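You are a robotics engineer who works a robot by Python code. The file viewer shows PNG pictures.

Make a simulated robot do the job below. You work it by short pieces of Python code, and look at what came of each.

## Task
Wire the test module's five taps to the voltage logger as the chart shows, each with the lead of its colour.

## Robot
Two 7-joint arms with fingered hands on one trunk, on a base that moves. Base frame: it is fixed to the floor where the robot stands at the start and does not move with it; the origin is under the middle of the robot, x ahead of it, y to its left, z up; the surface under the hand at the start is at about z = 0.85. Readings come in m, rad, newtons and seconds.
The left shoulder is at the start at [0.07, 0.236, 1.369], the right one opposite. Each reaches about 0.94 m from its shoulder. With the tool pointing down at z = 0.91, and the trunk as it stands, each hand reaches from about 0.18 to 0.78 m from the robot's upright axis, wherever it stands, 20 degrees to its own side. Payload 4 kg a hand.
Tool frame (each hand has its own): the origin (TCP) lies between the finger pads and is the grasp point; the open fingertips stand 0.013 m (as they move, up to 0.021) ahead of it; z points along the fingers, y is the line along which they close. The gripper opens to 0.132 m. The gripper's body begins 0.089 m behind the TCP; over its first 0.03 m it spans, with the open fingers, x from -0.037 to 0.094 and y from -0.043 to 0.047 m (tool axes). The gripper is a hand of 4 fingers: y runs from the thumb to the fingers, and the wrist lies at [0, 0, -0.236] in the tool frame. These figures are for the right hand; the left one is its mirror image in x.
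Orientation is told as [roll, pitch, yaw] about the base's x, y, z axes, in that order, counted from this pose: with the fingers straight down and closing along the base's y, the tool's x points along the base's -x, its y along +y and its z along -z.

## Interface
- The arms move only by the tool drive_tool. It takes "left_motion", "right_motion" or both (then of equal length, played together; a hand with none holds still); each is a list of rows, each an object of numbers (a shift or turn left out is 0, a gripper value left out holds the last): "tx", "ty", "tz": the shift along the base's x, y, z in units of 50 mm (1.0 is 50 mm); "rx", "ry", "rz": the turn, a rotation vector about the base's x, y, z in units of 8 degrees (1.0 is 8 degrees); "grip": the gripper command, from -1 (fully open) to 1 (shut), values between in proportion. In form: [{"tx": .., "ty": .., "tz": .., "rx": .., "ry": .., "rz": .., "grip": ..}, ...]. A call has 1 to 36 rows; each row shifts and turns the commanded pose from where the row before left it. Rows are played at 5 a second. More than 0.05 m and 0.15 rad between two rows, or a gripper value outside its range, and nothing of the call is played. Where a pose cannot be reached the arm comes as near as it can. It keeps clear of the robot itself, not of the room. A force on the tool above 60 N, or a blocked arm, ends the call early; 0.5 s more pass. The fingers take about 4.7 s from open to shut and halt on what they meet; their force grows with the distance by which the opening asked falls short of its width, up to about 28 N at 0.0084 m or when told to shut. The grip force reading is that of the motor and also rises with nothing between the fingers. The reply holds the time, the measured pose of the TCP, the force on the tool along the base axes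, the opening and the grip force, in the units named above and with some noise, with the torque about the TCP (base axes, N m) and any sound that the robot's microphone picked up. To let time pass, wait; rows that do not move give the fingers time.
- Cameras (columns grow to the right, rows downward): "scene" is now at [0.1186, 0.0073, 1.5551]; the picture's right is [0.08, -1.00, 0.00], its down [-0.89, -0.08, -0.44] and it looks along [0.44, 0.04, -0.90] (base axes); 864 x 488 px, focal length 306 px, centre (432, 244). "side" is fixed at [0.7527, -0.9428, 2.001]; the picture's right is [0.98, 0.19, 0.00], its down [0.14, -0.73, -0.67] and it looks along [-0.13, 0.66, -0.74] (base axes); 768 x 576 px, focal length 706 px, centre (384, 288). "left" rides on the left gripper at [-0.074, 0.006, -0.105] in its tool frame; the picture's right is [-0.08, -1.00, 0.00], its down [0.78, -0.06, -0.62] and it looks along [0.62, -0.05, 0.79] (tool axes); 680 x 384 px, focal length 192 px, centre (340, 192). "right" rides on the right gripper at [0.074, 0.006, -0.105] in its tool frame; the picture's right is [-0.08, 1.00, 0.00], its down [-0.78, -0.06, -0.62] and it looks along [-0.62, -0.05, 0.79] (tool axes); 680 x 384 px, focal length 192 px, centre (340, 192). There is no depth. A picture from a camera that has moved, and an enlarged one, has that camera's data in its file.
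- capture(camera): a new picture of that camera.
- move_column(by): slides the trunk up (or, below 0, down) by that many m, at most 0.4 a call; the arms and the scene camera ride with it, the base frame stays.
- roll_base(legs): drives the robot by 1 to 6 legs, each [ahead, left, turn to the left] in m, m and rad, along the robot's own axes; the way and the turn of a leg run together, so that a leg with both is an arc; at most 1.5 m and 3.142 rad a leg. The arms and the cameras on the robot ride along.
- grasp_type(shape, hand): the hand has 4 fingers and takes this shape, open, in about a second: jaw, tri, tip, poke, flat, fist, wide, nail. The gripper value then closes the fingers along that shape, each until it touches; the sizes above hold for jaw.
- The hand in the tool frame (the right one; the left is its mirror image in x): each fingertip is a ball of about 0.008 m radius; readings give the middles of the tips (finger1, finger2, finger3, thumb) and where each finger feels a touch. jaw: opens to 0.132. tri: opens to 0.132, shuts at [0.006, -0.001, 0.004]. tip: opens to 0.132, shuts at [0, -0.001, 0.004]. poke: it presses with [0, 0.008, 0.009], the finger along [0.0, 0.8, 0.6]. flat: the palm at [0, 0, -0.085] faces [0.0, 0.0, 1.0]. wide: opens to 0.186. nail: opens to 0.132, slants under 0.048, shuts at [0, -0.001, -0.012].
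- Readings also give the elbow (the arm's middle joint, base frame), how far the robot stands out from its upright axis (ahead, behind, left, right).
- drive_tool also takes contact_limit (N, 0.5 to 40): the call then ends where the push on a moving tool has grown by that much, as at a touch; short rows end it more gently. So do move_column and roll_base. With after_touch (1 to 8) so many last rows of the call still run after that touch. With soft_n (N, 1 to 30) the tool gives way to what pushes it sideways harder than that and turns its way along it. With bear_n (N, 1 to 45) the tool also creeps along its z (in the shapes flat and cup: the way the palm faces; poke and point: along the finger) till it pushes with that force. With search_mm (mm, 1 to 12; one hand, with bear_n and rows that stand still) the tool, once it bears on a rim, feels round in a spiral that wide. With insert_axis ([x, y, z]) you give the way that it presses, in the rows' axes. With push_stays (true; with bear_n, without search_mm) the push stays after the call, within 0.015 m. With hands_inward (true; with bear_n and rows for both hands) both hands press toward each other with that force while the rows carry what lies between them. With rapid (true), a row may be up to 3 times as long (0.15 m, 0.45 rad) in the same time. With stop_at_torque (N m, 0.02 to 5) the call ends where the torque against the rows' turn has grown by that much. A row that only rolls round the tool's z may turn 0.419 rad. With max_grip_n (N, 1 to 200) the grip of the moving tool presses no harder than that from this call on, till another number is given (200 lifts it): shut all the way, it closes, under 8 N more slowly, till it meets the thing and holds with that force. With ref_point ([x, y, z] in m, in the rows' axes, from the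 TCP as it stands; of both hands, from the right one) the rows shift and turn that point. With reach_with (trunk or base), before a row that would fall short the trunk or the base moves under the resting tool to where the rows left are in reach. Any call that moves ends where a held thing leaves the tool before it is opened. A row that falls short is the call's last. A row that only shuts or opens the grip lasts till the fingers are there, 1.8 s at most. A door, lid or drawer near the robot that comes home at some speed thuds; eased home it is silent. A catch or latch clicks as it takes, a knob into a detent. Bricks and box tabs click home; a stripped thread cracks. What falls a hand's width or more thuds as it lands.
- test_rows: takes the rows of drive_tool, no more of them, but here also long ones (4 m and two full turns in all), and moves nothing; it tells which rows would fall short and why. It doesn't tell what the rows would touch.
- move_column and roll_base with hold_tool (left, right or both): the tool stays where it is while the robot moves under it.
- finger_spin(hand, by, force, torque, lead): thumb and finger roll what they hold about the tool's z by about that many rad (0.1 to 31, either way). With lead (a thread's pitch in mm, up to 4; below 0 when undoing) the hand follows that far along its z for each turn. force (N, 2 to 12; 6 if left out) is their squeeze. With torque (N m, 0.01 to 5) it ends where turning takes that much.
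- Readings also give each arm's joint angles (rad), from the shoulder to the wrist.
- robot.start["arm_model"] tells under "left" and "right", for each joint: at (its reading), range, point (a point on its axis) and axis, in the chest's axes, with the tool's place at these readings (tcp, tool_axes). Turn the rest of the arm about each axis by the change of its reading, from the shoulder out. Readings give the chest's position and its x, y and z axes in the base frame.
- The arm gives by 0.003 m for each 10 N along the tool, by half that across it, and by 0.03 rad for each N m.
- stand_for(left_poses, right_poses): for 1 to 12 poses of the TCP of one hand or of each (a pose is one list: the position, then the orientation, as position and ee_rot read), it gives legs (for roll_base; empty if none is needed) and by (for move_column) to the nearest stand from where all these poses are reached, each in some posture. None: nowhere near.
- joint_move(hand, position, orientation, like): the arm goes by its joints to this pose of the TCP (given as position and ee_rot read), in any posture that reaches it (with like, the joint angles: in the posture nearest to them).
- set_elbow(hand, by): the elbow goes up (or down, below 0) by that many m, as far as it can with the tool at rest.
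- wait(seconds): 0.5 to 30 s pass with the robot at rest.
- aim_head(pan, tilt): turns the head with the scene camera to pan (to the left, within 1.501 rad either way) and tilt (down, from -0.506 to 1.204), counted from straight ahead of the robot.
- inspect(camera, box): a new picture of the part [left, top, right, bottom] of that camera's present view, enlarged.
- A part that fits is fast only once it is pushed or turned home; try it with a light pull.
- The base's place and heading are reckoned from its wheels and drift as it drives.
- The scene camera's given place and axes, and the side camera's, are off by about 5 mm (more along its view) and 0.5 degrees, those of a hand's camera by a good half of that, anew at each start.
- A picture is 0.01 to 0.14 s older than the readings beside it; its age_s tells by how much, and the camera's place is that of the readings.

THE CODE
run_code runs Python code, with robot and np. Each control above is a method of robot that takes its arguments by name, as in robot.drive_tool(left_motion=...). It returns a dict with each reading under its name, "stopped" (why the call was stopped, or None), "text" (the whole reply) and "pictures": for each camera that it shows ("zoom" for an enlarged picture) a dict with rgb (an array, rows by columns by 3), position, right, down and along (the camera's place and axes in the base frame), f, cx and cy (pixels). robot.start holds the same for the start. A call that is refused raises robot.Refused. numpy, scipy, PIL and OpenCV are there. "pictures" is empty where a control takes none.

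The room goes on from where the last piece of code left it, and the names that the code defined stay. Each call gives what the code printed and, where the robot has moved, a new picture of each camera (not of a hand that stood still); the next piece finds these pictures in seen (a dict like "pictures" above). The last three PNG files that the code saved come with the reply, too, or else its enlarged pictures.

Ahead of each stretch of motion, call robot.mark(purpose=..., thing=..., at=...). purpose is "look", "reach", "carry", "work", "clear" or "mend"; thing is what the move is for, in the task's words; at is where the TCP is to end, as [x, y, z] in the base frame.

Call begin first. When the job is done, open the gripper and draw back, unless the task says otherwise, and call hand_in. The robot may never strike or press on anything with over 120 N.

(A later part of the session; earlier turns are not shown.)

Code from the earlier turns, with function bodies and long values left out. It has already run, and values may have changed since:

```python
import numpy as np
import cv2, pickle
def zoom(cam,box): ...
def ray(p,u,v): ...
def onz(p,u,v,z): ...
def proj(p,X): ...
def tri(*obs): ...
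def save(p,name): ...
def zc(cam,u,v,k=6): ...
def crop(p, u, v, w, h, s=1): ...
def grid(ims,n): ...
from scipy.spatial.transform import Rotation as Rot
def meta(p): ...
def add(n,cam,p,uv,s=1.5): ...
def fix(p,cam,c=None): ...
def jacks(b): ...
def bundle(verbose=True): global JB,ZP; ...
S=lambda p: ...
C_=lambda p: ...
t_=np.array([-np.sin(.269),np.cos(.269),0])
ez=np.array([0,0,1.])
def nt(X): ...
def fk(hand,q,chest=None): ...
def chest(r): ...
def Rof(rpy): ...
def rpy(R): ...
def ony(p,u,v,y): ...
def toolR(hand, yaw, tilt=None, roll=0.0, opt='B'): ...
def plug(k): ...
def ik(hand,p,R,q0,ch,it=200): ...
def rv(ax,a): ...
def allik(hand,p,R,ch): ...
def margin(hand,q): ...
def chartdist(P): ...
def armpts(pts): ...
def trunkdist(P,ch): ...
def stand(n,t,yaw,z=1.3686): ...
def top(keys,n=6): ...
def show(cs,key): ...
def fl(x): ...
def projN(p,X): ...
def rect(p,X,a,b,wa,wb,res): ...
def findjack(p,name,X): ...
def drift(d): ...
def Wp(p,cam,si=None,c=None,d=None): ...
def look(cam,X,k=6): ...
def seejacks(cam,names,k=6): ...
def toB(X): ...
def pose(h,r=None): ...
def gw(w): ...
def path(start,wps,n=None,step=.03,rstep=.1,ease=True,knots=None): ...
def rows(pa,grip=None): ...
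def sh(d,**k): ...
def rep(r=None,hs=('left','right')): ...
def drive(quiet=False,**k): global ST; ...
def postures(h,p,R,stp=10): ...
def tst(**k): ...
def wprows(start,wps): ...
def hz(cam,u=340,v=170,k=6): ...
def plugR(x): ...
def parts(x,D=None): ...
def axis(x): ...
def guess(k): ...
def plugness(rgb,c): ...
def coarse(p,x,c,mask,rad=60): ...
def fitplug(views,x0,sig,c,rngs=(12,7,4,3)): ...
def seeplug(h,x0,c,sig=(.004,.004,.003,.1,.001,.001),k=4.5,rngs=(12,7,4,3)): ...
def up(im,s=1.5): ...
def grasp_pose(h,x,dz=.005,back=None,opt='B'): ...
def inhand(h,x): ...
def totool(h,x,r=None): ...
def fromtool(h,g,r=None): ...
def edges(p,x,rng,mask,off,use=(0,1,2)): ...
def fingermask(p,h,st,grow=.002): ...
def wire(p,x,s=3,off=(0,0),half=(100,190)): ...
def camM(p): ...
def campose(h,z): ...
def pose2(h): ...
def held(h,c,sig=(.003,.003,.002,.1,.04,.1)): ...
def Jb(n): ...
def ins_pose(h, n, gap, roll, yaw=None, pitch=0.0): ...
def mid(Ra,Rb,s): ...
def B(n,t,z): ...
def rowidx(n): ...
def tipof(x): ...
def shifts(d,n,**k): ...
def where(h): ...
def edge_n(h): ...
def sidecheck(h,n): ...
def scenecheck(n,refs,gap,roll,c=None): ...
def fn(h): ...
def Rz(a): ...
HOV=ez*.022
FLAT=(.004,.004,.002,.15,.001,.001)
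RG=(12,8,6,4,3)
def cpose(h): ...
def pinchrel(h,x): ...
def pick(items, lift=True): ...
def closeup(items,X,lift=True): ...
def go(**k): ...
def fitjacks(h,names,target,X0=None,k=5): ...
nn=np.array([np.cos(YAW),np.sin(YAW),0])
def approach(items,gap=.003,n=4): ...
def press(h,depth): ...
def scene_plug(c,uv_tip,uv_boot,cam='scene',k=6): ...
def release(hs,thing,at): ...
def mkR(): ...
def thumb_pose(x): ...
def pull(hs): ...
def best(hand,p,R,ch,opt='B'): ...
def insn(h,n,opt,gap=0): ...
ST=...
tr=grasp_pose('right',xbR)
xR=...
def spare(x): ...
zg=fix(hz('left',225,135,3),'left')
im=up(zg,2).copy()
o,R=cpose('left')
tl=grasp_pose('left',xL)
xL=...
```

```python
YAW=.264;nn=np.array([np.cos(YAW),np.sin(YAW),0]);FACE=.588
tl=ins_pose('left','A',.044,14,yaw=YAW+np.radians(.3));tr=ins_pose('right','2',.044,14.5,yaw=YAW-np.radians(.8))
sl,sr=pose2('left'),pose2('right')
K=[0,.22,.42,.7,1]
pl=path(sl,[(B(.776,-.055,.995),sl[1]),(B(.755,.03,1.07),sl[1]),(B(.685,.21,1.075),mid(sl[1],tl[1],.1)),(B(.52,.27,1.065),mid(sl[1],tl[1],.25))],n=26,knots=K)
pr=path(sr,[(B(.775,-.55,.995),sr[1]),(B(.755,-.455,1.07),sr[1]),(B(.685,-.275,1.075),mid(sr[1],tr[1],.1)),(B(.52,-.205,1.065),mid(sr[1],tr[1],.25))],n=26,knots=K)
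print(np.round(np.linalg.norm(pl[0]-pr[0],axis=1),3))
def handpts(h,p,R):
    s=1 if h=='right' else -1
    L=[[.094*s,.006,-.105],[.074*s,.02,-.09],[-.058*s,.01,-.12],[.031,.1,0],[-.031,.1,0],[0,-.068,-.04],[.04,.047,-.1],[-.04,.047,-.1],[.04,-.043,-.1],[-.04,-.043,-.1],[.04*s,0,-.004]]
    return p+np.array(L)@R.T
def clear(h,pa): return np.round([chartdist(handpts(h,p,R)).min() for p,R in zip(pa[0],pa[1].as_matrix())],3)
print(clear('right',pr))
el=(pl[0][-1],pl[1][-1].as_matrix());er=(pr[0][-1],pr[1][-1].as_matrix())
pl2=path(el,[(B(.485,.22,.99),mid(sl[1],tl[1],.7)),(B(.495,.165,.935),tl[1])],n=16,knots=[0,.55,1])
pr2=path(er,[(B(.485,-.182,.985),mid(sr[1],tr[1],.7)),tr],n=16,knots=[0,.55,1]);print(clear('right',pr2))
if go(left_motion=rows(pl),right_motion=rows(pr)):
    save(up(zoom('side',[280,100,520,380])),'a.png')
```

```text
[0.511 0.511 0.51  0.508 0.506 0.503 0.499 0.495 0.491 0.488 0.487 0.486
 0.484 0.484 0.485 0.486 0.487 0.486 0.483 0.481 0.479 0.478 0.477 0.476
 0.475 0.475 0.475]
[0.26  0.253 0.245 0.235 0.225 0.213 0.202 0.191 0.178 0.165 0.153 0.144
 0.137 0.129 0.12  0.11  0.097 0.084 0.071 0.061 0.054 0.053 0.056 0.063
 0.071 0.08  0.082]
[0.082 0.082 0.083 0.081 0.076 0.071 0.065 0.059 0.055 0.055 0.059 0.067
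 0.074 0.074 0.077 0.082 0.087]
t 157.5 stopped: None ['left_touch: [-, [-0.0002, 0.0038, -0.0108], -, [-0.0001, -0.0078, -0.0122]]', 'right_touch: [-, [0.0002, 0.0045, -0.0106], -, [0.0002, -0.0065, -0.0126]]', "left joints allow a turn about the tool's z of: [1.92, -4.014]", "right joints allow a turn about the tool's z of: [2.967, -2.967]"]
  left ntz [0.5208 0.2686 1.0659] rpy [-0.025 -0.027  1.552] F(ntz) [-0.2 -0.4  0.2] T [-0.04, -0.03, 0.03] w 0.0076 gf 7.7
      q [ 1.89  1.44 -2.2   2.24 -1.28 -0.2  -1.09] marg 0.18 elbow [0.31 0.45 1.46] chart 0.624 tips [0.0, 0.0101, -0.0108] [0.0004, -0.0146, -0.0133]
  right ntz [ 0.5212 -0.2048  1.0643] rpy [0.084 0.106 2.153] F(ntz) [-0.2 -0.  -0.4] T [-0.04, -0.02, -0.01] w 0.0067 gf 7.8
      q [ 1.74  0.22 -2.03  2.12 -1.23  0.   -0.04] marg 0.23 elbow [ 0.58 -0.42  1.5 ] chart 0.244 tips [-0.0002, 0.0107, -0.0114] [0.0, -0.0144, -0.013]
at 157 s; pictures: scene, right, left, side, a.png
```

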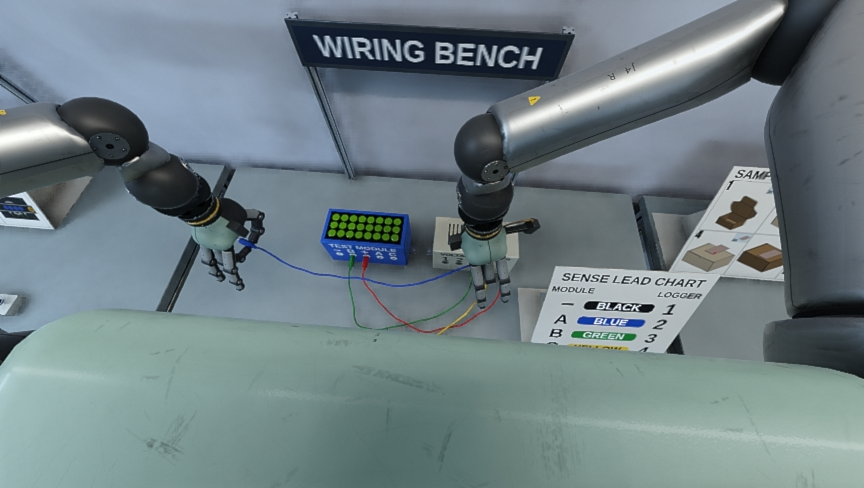

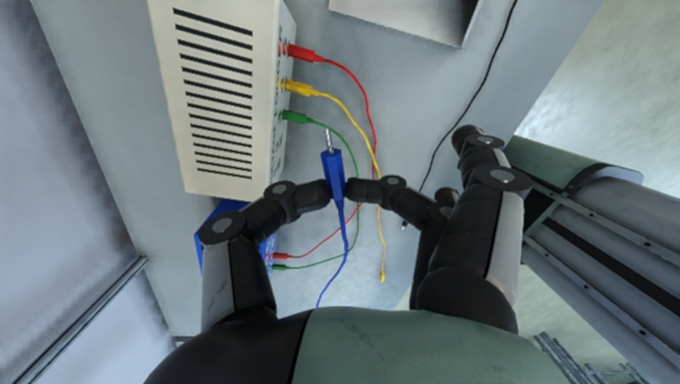

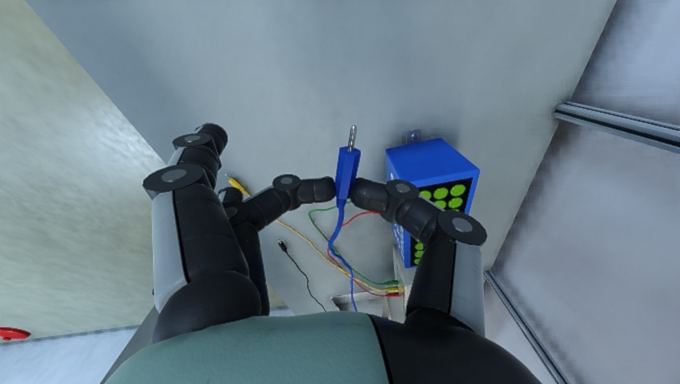

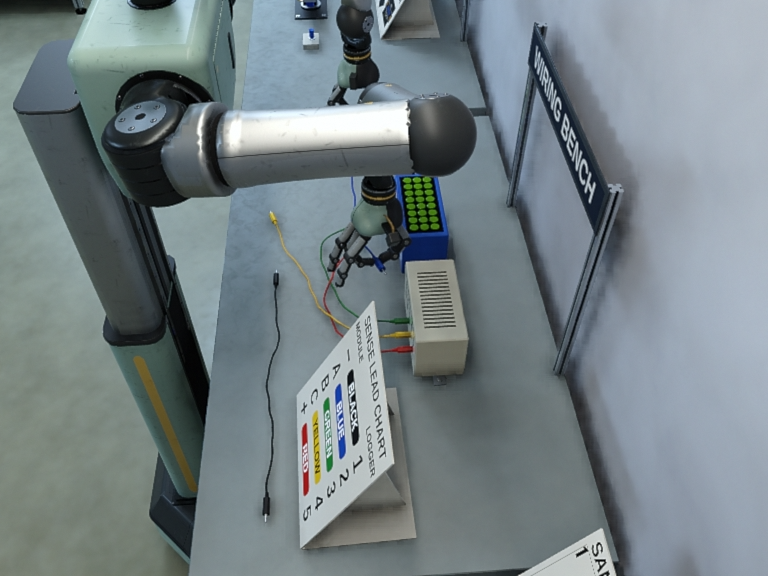

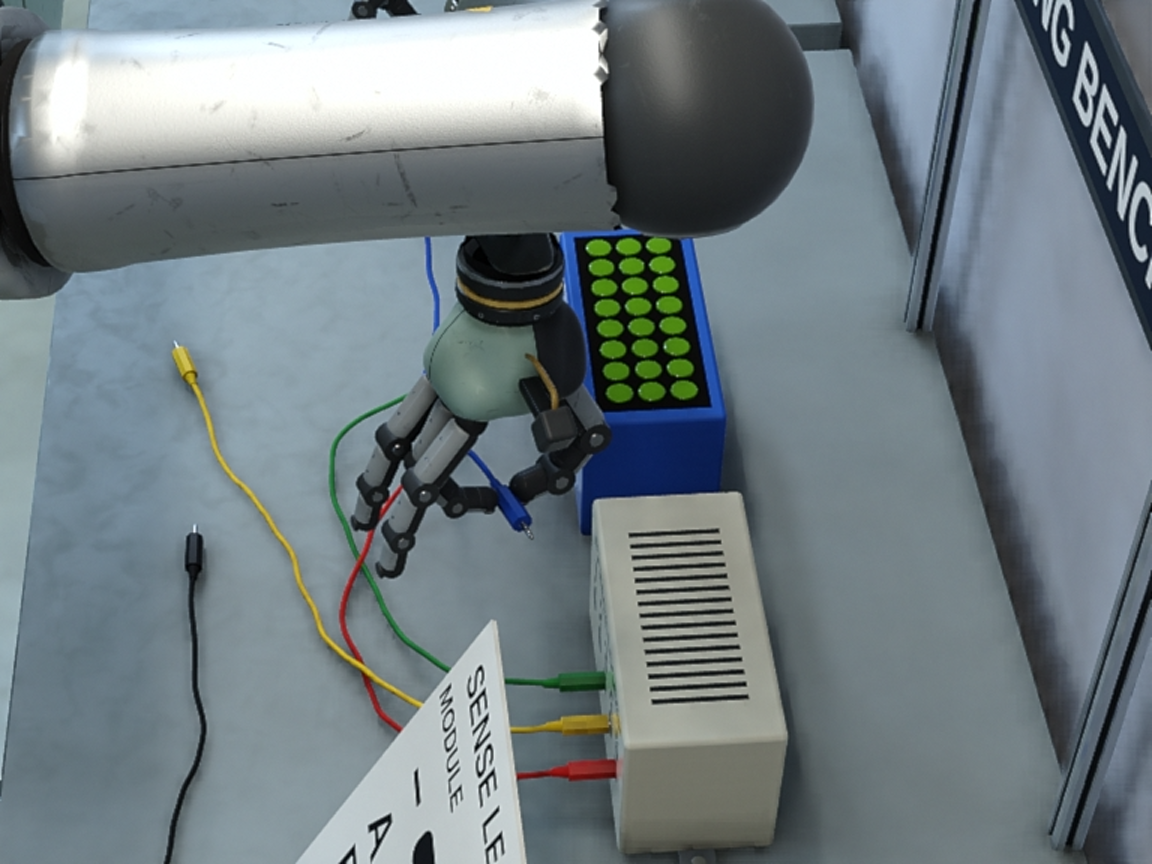

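```python
import inspect as _i
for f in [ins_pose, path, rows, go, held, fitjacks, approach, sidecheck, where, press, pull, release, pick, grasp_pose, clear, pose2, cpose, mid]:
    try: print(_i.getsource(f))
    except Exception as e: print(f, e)
```

```text
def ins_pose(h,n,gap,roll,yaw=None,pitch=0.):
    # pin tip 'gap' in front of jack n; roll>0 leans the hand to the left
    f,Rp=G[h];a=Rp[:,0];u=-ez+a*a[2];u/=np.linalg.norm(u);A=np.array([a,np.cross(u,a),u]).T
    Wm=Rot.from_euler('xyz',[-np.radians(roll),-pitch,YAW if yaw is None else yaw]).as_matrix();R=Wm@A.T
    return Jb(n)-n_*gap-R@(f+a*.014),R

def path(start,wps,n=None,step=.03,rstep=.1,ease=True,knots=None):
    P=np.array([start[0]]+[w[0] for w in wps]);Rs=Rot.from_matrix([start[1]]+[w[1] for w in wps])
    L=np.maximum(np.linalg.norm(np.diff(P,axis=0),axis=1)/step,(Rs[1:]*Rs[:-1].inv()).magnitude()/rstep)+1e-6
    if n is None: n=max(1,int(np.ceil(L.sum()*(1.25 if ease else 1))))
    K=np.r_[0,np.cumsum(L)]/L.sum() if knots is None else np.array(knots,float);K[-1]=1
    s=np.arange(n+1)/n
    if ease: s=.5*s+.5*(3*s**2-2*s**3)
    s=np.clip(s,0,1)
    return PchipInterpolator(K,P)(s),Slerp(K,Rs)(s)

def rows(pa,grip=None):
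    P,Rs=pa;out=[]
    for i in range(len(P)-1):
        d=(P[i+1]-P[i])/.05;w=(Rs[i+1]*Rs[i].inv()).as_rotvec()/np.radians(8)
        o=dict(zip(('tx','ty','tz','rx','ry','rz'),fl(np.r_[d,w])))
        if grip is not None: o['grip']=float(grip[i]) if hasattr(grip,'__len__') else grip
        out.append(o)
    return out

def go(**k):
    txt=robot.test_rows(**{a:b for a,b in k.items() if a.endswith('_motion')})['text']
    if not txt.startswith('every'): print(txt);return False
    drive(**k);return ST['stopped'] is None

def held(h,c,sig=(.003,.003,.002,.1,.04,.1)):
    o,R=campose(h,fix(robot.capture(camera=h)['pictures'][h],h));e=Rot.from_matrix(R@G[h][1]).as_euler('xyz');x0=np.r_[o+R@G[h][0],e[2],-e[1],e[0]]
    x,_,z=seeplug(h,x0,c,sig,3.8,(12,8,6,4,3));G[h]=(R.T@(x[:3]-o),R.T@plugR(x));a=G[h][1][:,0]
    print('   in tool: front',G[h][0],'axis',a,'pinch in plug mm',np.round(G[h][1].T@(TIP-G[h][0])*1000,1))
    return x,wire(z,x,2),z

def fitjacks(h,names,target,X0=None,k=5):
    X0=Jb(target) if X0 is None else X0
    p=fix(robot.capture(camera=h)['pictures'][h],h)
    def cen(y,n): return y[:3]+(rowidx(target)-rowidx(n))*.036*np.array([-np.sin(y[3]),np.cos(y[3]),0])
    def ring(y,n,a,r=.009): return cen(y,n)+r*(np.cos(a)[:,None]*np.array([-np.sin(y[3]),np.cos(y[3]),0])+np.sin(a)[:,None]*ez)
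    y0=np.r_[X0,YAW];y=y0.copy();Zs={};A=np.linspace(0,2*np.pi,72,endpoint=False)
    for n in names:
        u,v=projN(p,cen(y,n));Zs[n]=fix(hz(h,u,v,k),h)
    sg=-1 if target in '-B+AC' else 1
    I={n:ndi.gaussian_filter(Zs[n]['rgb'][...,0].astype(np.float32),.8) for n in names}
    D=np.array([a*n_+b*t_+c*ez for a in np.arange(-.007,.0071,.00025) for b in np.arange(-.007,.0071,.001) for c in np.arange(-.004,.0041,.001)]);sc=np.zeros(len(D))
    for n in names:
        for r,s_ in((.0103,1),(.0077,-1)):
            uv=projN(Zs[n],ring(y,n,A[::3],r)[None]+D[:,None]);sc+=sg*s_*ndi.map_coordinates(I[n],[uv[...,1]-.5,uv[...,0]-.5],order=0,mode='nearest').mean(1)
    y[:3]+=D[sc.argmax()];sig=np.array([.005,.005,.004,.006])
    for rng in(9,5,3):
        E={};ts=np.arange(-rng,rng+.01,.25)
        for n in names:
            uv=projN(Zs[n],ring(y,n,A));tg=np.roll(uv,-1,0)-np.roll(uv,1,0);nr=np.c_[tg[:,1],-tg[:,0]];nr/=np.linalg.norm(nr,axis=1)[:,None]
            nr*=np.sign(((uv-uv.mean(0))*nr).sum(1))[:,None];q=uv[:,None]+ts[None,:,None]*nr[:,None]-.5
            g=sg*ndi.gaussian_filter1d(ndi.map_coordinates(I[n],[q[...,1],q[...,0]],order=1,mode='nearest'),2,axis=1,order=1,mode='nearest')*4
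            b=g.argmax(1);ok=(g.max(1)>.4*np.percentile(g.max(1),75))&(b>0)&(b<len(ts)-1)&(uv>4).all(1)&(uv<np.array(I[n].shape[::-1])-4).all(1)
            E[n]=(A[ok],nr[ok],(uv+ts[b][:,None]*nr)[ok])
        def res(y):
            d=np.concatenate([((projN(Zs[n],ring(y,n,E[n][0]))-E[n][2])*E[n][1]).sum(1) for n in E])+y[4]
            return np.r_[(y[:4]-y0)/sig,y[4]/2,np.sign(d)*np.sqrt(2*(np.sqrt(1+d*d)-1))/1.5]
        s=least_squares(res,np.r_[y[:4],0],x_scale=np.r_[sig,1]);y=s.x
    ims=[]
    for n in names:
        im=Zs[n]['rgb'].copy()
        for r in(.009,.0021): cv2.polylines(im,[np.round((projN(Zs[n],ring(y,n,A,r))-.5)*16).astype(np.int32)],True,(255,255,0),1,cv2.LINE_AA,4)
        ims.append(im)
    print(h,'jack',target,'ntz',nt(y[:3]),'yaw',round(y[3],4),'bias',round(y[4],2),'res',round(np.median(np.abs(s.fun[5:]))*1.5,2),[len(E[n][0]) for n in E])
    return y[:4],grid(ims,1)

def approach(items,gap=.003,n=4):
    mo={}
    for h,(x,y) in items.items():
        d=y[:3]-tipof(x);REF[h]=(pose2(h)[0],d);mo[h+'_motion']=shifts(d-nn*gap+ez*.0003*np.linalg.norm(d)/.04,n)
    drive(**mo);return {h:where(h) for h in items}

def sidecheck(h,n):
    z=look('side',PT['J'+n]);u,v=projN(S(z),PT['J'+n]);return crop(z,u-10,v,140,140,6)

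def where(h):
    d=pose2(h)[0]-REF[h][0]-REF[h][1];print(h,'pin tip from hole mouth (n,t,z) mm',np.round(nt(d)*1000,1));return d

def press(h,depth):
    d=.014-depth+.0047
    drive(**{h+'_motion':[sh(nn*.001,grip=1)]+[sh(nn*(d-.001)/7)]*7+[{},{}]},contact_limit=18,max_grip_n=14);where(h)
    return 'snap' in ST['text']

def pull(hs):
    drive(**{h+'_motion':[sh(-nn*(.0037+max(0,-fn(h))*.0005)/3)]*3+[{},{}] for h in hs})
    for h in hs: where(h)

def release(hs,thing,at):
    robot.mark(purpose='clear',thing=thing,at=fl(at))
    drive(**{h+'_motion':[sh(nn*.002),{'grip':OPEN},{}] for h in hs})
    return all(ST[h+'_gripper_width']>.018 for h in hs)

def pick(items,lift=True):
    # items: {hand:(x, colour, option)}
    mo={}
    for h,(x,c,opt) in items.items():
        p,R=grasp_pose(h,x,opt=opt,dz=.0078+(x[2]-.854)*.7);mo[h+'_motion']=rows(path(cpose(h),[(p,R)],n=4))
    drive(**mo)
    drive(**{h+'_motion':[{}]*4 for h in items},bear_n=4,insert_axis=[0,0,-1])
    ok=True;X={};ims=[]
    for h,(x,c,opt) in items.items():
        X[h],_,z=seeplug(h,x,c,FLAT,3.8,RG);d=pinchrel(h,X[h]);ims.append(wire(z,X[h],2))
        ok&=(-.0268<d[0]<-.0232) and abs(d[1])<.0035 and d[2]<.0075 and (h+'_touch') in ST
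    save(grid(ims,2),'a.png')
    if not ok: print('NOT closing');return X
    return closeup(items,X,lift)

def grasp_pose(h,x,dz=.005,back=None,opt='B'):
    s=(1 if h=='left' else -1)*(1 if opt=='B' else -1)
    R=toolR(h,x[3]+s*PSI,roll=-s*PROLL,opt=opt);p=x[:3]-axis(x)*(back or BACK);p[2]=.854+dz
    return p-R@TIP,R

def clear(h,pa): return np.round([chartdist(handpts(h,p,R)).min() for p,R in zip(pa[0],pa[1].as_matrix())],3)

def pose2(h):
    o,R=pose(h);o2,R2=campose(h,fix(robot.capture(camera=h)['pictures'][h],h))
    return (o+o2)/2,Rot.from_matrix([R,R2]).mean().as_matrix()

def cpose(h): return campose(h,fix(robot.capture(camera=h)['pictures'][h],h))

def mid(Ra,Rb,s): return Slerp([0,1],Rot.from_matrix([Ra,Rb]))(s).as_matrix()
at 157 s; pictures: none, as the robot has not moved
```

```python
for h in('left','right'):
    p,R=cpose(h);print(h,nt(p));print(np.round(np.array([nt(R[:,i]) for i in range(3)]),2))
print('old tl',nt(tl[0]));print(np.round(np.array([nt(tl[1][:,i]) for i in range(3)]),2))
print('tr',nt(tr[0]));print(np.round(np.array([nt(tr[1][:,i]) for i in range(3)]),2))
tl2=ins_pose('left','A',.044,-14.5,yaw=YAW+np.radians(.5));print('new tl',nt(tl2[0]));print(np.round(np.array([nt(tl2[1][:,i]) for i in range(3)]),2))
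print(np.round([nt(p) for p in pl2[0]],3));print(np.round([nt(p) for p in pr2[0]],3))
print(np.round([nt(r[:,1]) for r in pl2[1].as_matrix()],2));print(np.round([nt(r[:,1]) for r in pr2[1].as_matrix()],2))
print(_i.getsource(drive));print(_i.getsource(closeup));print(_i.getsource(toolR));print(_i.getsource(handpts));print(ST['text'])
save(grid([robot.capture(camera='scene')['pictures']['scene']['rgb'],robot.capture(camera='side')['pictures']['side']['rgb']],2),'a.png')
```

```text
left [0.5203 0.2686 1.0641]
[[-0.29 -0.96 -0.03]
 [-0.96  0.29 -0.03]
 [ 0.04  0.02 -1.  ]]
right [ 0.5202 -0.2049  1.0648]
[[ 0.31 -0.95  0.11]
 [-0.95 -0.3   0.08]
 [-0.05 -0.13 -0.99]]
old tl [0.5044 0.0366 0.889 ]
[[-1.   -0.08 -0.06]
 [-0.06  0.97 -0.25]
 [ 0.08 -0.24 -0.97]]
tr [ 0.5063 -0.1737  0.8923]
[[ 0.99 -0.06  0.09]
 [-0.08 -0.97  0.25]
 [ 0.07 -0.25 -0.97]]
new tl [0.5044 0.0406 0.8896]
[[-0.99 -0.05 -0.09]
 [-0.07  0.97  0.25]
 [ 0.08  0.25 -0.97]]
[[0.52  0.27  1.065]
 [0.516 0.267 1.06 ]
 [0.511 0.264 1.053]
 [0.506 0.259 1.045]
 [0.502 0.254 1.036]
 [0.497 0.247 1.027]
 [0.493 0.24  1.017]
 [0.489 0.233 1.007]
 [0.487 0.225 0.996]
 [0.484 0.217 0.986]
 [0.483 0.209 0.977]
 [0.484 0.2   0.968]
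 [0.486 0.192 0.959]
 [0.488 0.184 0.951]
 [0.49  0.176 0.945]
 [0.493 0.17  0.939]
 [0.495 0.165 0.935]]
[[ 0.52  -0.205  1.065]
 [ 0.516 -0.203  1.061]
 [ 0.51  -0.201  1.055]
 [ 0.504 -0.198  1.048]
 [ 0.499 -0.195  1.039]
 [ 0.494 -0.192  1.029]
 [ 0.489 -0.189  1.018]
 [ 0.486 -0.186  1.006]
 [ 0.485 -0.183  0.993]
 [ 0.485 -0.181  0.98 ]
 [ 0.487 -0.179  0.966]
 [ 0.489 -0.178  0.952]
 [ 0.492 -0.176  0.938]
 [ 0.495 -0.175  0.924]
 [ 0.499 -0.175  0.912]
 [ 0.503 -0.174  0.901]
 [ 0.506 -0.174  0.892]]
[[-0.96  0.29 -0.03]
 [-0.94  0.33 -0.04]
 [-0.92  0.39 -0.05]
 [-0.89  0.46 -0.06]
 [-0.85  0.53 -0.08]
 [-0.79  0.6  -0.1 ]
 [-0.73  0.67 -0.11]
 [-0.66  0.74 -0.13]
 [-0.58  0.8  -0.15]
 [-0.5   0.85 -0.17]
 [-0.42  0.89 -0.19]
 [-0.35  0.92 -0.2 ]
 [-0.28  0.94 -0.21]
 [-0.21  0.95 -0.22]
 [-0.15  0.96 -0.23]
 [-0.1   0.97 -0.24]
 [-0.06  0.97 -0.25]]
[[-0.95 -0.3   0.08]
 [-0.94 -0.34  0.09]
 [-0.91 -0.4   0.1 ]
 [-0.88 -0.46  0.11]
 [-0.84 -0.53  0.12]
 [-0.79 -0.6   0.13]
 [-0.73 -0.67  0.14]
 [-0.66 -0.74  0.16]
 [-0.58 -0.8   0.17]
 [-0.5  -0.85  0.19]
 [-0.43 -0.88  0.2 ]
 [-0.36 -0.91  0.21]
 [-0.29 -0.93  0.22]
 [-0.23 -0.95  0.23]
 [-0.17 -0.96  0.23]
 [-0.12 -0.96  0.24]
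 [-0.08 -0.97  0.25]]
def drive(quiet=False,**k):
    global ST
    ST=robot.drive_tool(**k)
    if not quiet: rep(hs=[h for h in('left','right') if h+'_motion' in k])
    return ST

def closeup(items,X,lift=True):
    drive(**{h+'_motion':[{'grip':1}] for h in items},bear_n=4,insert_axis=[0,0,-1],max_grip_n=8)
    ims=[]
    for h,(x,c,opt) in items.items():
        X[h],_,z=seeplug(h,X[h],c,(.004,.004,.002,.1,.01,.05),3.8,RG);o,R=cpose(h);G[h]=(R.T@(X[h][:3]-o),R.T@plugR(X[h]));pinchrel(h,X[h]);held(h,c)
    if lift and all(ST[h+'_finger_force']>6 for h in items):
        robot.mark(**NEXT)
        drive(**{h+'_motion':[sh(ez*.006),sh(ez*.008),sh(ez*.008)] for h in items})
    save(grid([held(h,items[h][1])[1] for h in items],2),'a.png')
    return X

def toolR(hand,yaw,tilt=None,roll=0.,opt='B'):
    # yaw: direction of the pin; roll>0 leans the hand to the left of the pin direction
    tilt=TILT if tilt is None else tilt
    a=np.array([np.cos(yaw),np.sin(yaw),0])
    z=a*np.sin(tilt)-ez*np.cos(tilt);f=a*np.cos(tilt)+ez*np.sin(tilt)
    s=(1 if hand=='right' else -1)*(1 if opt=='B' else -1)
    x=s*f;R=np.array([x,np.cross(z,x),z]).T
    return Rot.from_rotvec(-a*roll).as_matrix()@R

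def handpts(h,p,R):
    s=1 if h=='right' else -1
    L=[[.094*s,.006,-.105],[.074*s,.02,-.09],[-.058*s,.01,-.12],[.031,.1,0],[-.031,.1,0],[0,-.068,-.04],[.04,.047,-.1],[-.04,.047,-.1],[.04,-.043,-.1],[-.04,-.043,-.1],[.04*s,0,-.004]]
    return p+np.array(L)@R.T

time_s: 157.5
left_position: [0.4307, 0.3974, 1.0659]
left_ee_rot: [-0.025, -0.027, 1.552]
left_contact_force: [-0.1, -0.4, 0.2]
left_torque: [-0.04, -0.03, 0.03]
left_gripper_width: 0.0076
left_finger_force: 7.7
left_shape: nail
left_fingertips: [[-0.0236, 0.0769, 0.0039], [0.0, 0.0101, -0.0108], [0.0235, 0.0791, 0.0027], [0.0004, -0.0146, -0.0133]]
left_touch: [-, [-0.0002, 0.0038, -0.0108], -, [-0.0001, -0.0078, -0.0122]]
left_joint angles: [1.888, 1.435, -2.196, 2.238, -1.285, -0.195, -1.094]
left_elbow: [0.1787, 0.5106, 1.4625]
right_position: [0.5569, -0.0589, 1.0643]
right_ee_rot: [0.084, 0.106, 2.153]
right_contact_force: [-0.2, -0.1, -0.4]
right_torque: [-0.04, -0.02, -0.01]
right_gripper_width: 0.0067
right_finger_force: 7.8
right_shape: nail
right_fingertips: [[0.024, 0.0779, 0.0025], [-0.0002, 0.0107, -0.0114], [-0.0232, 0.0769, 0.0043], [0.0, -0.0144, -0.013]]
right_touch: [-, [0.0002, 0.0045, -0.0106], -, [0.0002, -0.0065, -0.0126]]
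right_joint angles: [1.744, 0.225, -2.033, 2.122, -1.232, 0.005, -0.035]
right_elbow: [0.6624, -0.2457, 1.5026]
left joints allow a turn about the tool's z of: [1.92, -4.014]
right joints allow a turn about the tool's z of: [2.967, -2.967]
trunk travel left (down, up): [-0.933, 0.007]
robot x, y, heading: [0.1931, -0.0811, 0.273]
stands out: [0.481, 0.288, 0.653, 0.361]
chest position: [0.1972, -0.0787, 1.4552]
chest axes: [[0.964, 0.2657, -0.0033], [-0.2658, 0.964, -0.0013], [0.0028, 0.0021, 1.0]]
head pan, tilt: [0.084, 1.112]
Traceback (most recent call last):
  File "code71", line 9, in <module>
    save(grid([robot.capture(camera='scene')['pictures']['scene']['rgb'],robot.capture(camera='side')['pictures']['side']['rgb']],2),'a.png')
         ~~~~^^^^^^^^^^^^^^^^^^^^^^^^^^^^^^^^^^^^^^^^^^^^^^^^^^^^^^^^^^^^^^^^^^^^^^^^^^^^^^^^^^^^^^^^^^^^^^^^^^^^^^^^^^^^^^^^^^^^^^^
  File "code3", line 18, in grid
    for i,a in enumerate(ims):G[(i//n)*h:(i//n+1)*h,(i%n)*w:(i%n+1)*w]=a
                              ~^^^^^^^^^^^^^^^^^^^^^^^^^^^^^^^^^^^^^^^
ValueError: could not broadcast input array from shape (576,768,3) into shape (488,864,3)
at 157 s; pictures: none, as the robot has not moved
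```

```python
tl=tl2
sl=cpose('left')
pl2=path(sl,[(B(.484,.22,.99),mid(sl[1],tl[1],.55)),(B(.495,.175,.945),tl[1])],n=16,knots=[0,.55,1])
print(np.round([nt(p) for p in pl2[0]],3)[::4])
robot.mark(purpose='carry',thing='blue lead to logger input 2 and tap A',at=fl(tr[0]))
ok=go(left_motion=rows(pl2),right_motion=rows(pr2))
```

```text
[[0.52  0.269 1.064]
 [0.501 0.251 1.034]
 [0.485 0.225 0.996]
 [0.485 0.196 0.964]
 [0.495 0.175 0.945]]
t 161.2 stopped: None ['left_touch: [-, [0.0008, 0.0038, -0.0111], -, [-0.0007, -0.0078, -0.012]]', 'right_touch: [-, [-0.0001, 0.0046, -0.0113], -, [0.0004, -0.008, -0.0102]]', "left joints allow a turn about the tool's z of: [1.396, -4.712]", "right joints allow a turn about the tool's z of: [4.189, -1.92]"]
  left ntz [0.4943 0.1758 0.9458] rpy [ 0.243 -0.092  0.318] F(ntz) [-0.1  0.4 -0.3] T [-0.01, -0.01, 0.01] w 0.0076 gf 7.7
      q [ 1.48  0.8  -2.27  2.2  -1.2  -0.62 -1.68] marg 0.26 elbow [0.49 0.34 1.4 ] chart 0.458 tips [0.0, 0.0101, -0.0108] [0.0004, -0.0146, -0.0133]
  right ntz [ 0.5059 -0.1733  0.8913] rpy [ 0.247  0.09  -2.94 ] F(ntz) [ 0.5  0.1 -0.4] T [0.0, 0.02, -0.07] w 0.007 gf 7.8
      q [ 1.4  -0.13 -2.29  1.72 -1.17 -0.26 -1.18] marg 0.28 elbow [ 0.57 -0.3   1.37] chart 0.221 tips [0.0002, 0.0094, -0.0127] [-0.0001, -0.0155, -0.0126]
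at 161 s; pictures: scene, right, left, side
```

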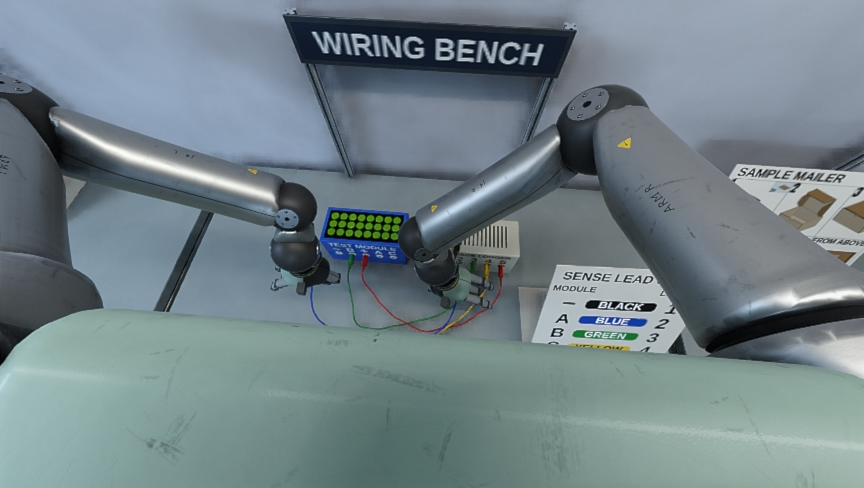

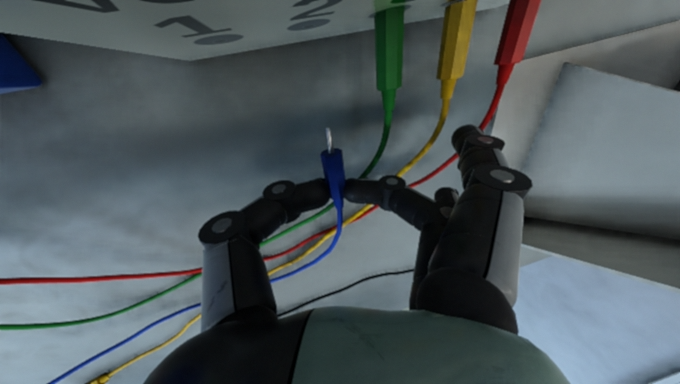

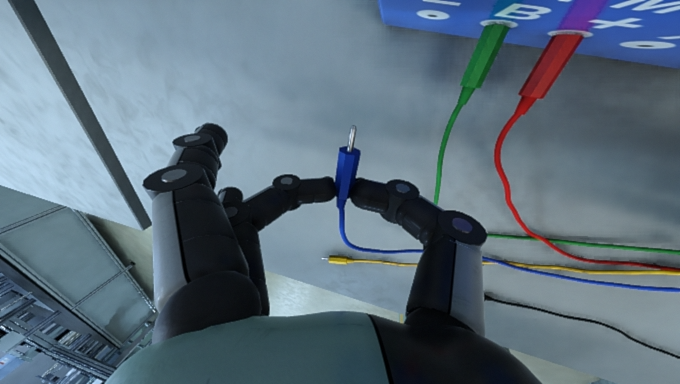

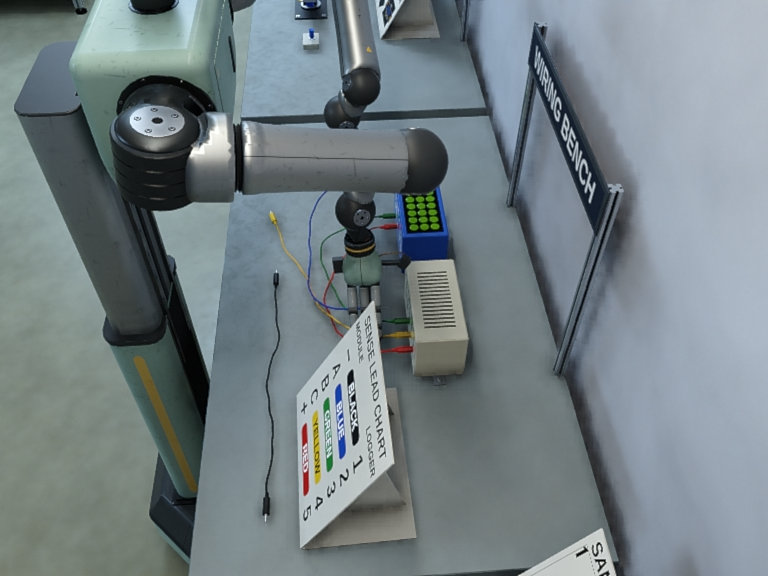

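```python
x,w,_=held('right','b');y,im=fitjacks('right','12','2')
print('plug yaw,pitch',x[3:],'tip',nt(tipof(x)),'d',nt(y[:3]-tipof(x)))
save(w,'a.png');save(im,'b.png')
```

```text
right front ntz [ 0.5304 -0.1696  0.8997] ypr deg [ 12.6   0.  -21.7] d mm [ 0.4 -0.3  0.9] (0.25, [131])
   in tool: front [ 0.0243 -0.0028 -0.0046] axis [ 0.9958 -0.0395  0.0829] pinch in plug mm [-24.8  -0.5   5.1]
right jack 2 ntz [ 0.5862 -0.1709  0.8985] yaw 0.265 bias 0.67 res 0.16 [72, 72]
plug yaw,pitch [ 0.2201  0.0007 -0.3795] tip [ 0.5444 -0.1703  0.8997] d [ 0.0418 -0.0006 -0.0012]
at 161 s; pictures: a.png, b.png
```

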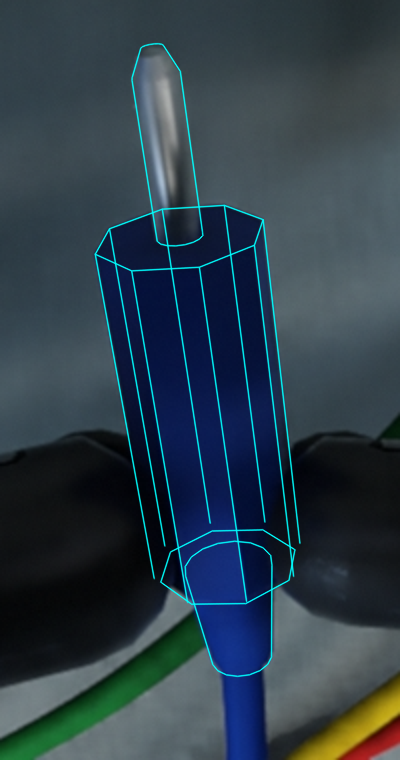

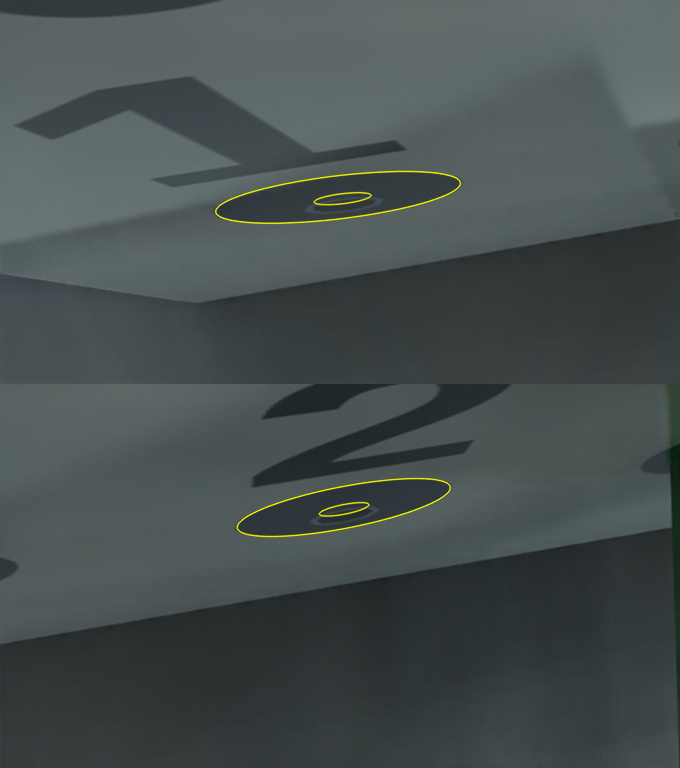

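```python
REF2={}
def pose3(h,k=3):
    L=[pose2(h)]+[cpose(h) for _ in range(k-1)]
    return np.mean([l[0] for l in L],0),Rot.from_matrix([l[1] for l in L]).mean().as_matrix()
def where(h):
    o,R=pose2(h);tt,yy,aa=REF2[h];d=o+R@tt-yy;a=R@aa
    print(h,'pin tip from hole mouth (n,t,z) mm',np.round(nt(d)*1000,1),'yaw err deg',round(np.degrees(np.arctan2(a[1],a[0])-YAW),1),'pitch',round(np.degrees(a[2]),1));return d
def appr_rows(h,x,y,droll=0.,gap=.003,n=5):
    o,R=pose2(h);oc,Rc=cpose(h);tt=Rc.T@(tipof(x)-oc);aa=Rc.T@axis(x);yy=o+R@(Rc.T@(y[:3]-oc));REF2[h]=(tt,yy,aa)
    a=R@aa;w=np.cross(a,nn);D=Rot.from_rotvec(-nn*np.radians(droll)).as_matrix()@Rot.from_rotvec(w).as_matrix()
    R1=D@R;p1=yy-nn*gap-R1@tt+ez*.0003*np.linalg.norm(yy-o-R@tt)/.04
    return rows(path((o,R),[(p1,R1)],n=n))
print(axis(x),nn)
ok=go(right_motion=appr_rows('right',x,y,droll=2));where('right')
save(sidecheck('right','2'),'a.png')
```

```text
[0.9759 0.2184 0.0007] [0.9654 0.2609 0.    ]
t 162.5 stopped: None ['left_touch: [-, [0.0002, 0.0036, -0.0108], -, [0.0002, -0.008, -0.0123]]', 'right_touch: [-, [-0.0004, 0.0041, -0.0112], -, [-0.0005, -0.0083, -0.0104]]', "right joints allow a turn about the tool's z of: [4.363, -1.745]"]
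  right ntz [ 0.5456 -0.1754  0.8903] rpy [ 0.281  0.09  -2.895] F(ntz) [-0.2  0.1  0.3] T [0.02, -0.03, 0.0] w 0.0072 gf 7.4
      q [ 1.38 -0.11 -2.25  1.6  -1.21 -0.24 -1.34] marg 0.25 elbow [ 0.57 -0.31  1.37] chart 0.219 tips [0.0002, 0.0094, -0.0127] [-0.0001, -0.0155, -0.0126]
right pin tip from hole mouth (n,t,z) mm [-2.9 -0.6  0.2] yaw err deg -0.1 pitch -0.1
at 163 s; pictures: scene, right, side, a.png
```

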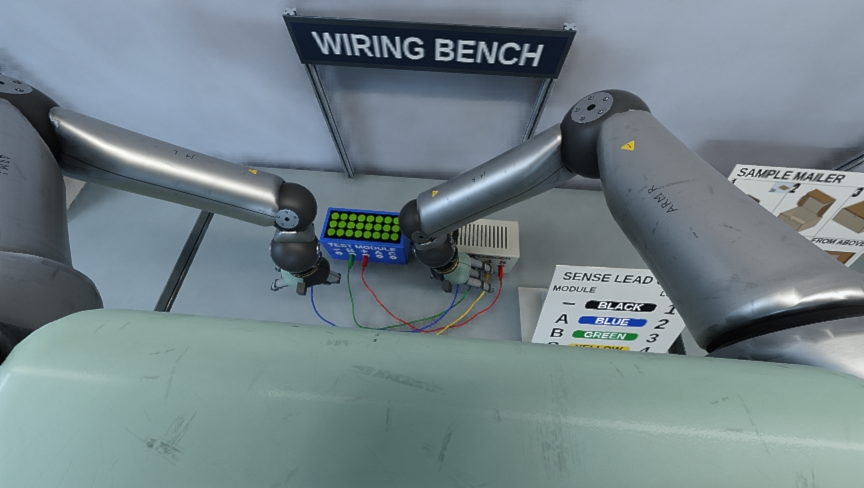

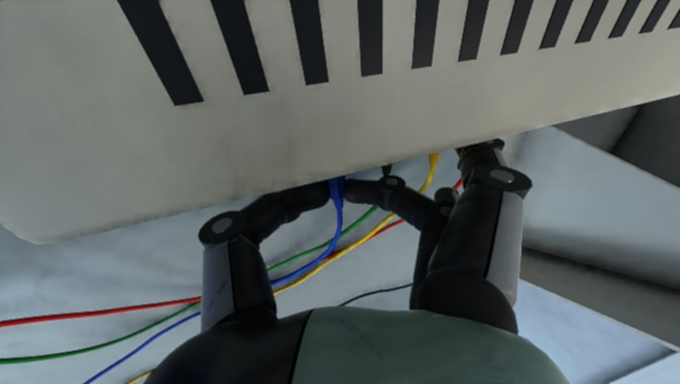

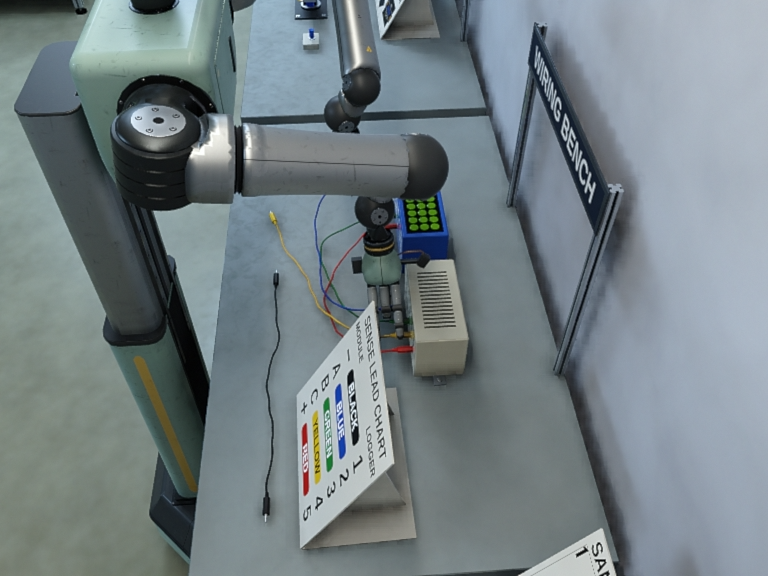

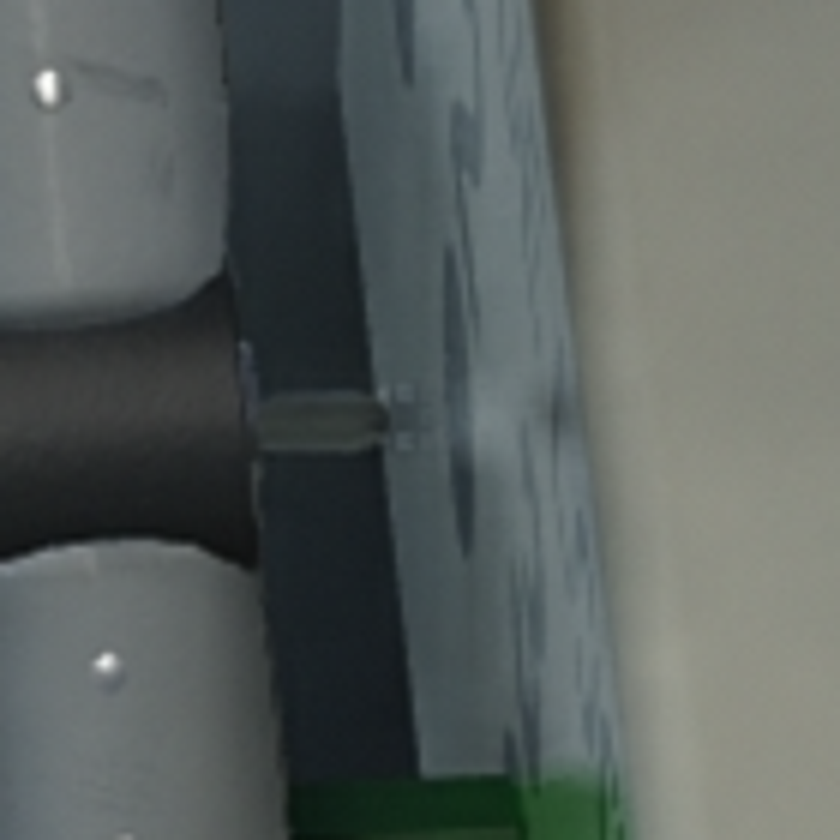

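```python
robot.mark(purpose='work',thing='blue plug into logger input 2',at=fl(pose('right')[0]+nn*.017))
drive(right_motion=[sh(t_*.0008+ez*.0002+nn*.0005)]+[sh(nn*.0014)]*4,contact_limit=5.5);d=where('right')
save(sidecheck('right','2'),'a.png')
```

```text
t 163.8 stopped: None ['left_touch: [-, [0.0002, 0.0039, -0.0102], -, [0.0, -0.0079, -0.0114]]', 'right_touch: [-, [0.0005, 0.0039, -0.0109], -, [-0.0003, -0.0081, -0.0114]]', "right joints allow a turn about the tool's z of: [4.363, -1.745]"]
  right ntz [ 0.5508 -0.1748  0.8912] rpy [ 0.281  0.088 -2.895] F(ntz) [-0.6  0.2  0.2] T [0.03, 0.01, 0.0] w 0.0073 gf 7.7
      q [ 1.39 -0.11 -2.25  1.58 -1.21 -0.23 -1.35] marg 0.26 elbow [ 0.57 -0.3   1.37] chart 0.221 tips [-0.0009, 0.0101, -0.0111] [0.0003, -0.0154, -0.0126]
right pin tip from hole mouth (n,t,z) mm [ 2.9 -0.1  0.6] yaw err deg -0.1 pitch -0.1
at 164 s; pictures: scene, right, side, a.png
```

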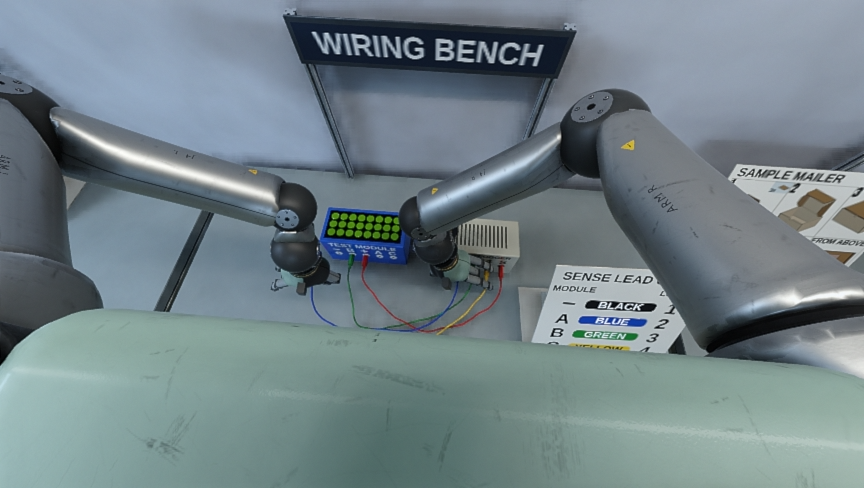

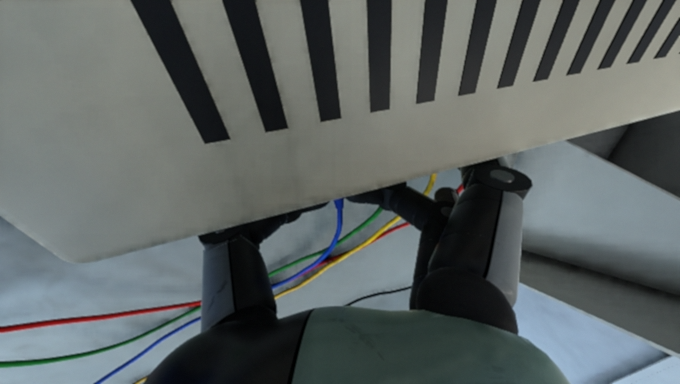

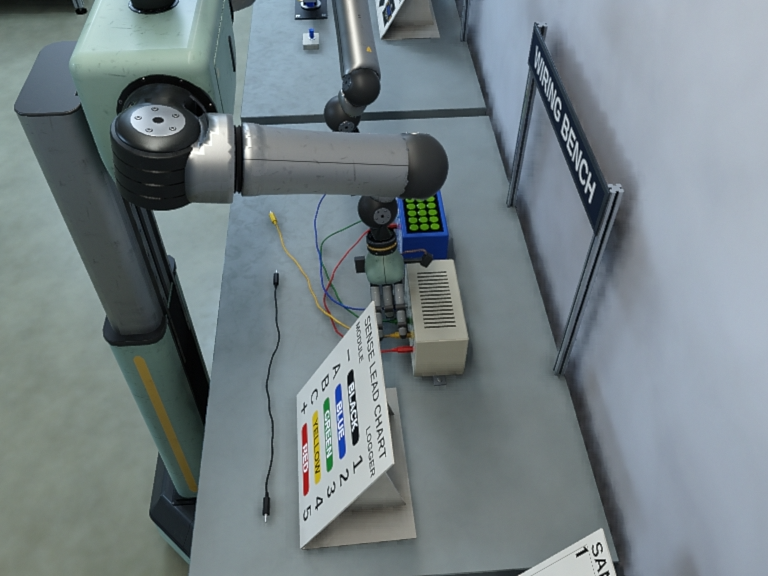

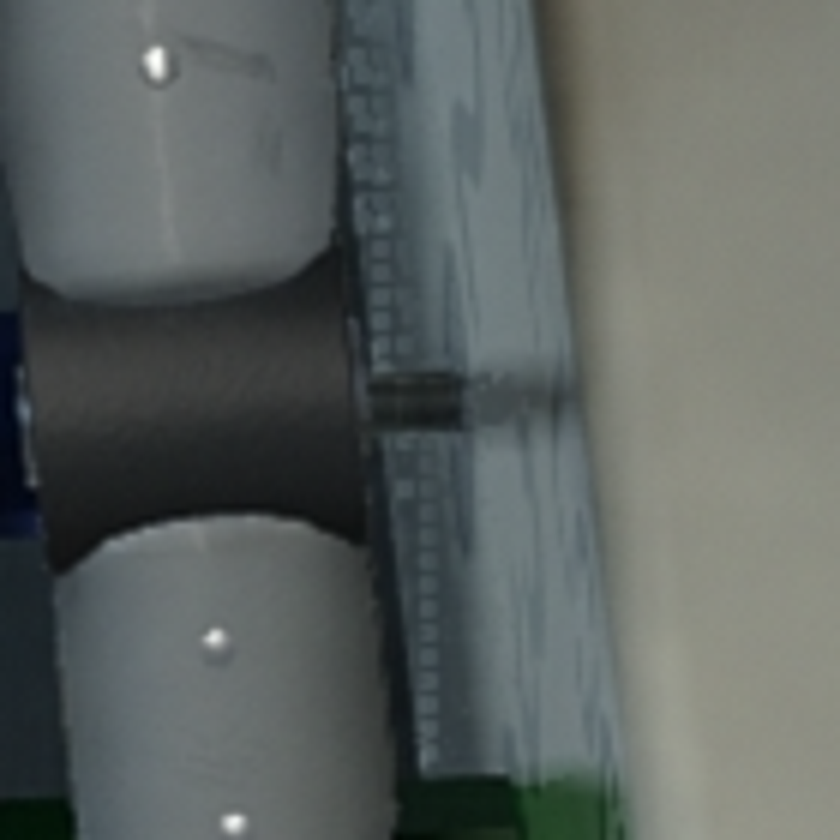

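```python
s=press('right',.0028);print('snap',s)
if s: pull(['right'])
save(sidecheck('right','2'),'a.png')
```

```text
t 165.9 stopped: None ['left_mean force: [0.17, 0.05, -0.55]', 'left_touch: [-, [-0.0006, 0.0041, -0.012], -, [-0.0005, -0.0075, -0.0119]]', 'right_mean force: [-12.77, -3.85, 0.95]', 'right_touch: [[0.0305, 0.0782, 0.0031], [-0.0002, 0.005, -0.0108], -, [0.0006, -0.0069, -0.01]]', "right joints allow a turn about the tool's z of: [4.538, -1.745]"]
  right ntz [ 0.5612 -0.1737  0.891 ] rpy [ 0.282  0.081 -2.892] F(ntz) [-15.3   0.5   1.2] T [0.04, -0.16, -0.09] w 0.0057 gf 14.3
      q [ 1.39 -0.11 -2.25  1.54 -1.2  -0.21 -1.4 ] marg 0.27 elbow [ 0.56 -0.31  1.37] chart 0.22 tips [-0.0009, 0.0101, -0.0111] [0.0001, -0.0143, -0.0138]
right pin tip from hole mouth (n,t,z) mm [12.9  1.3 -0.1] yaw err deg 0.0 pitch -0.6
snap False
at 166 s; pictures: scene, right, side, a.png
```

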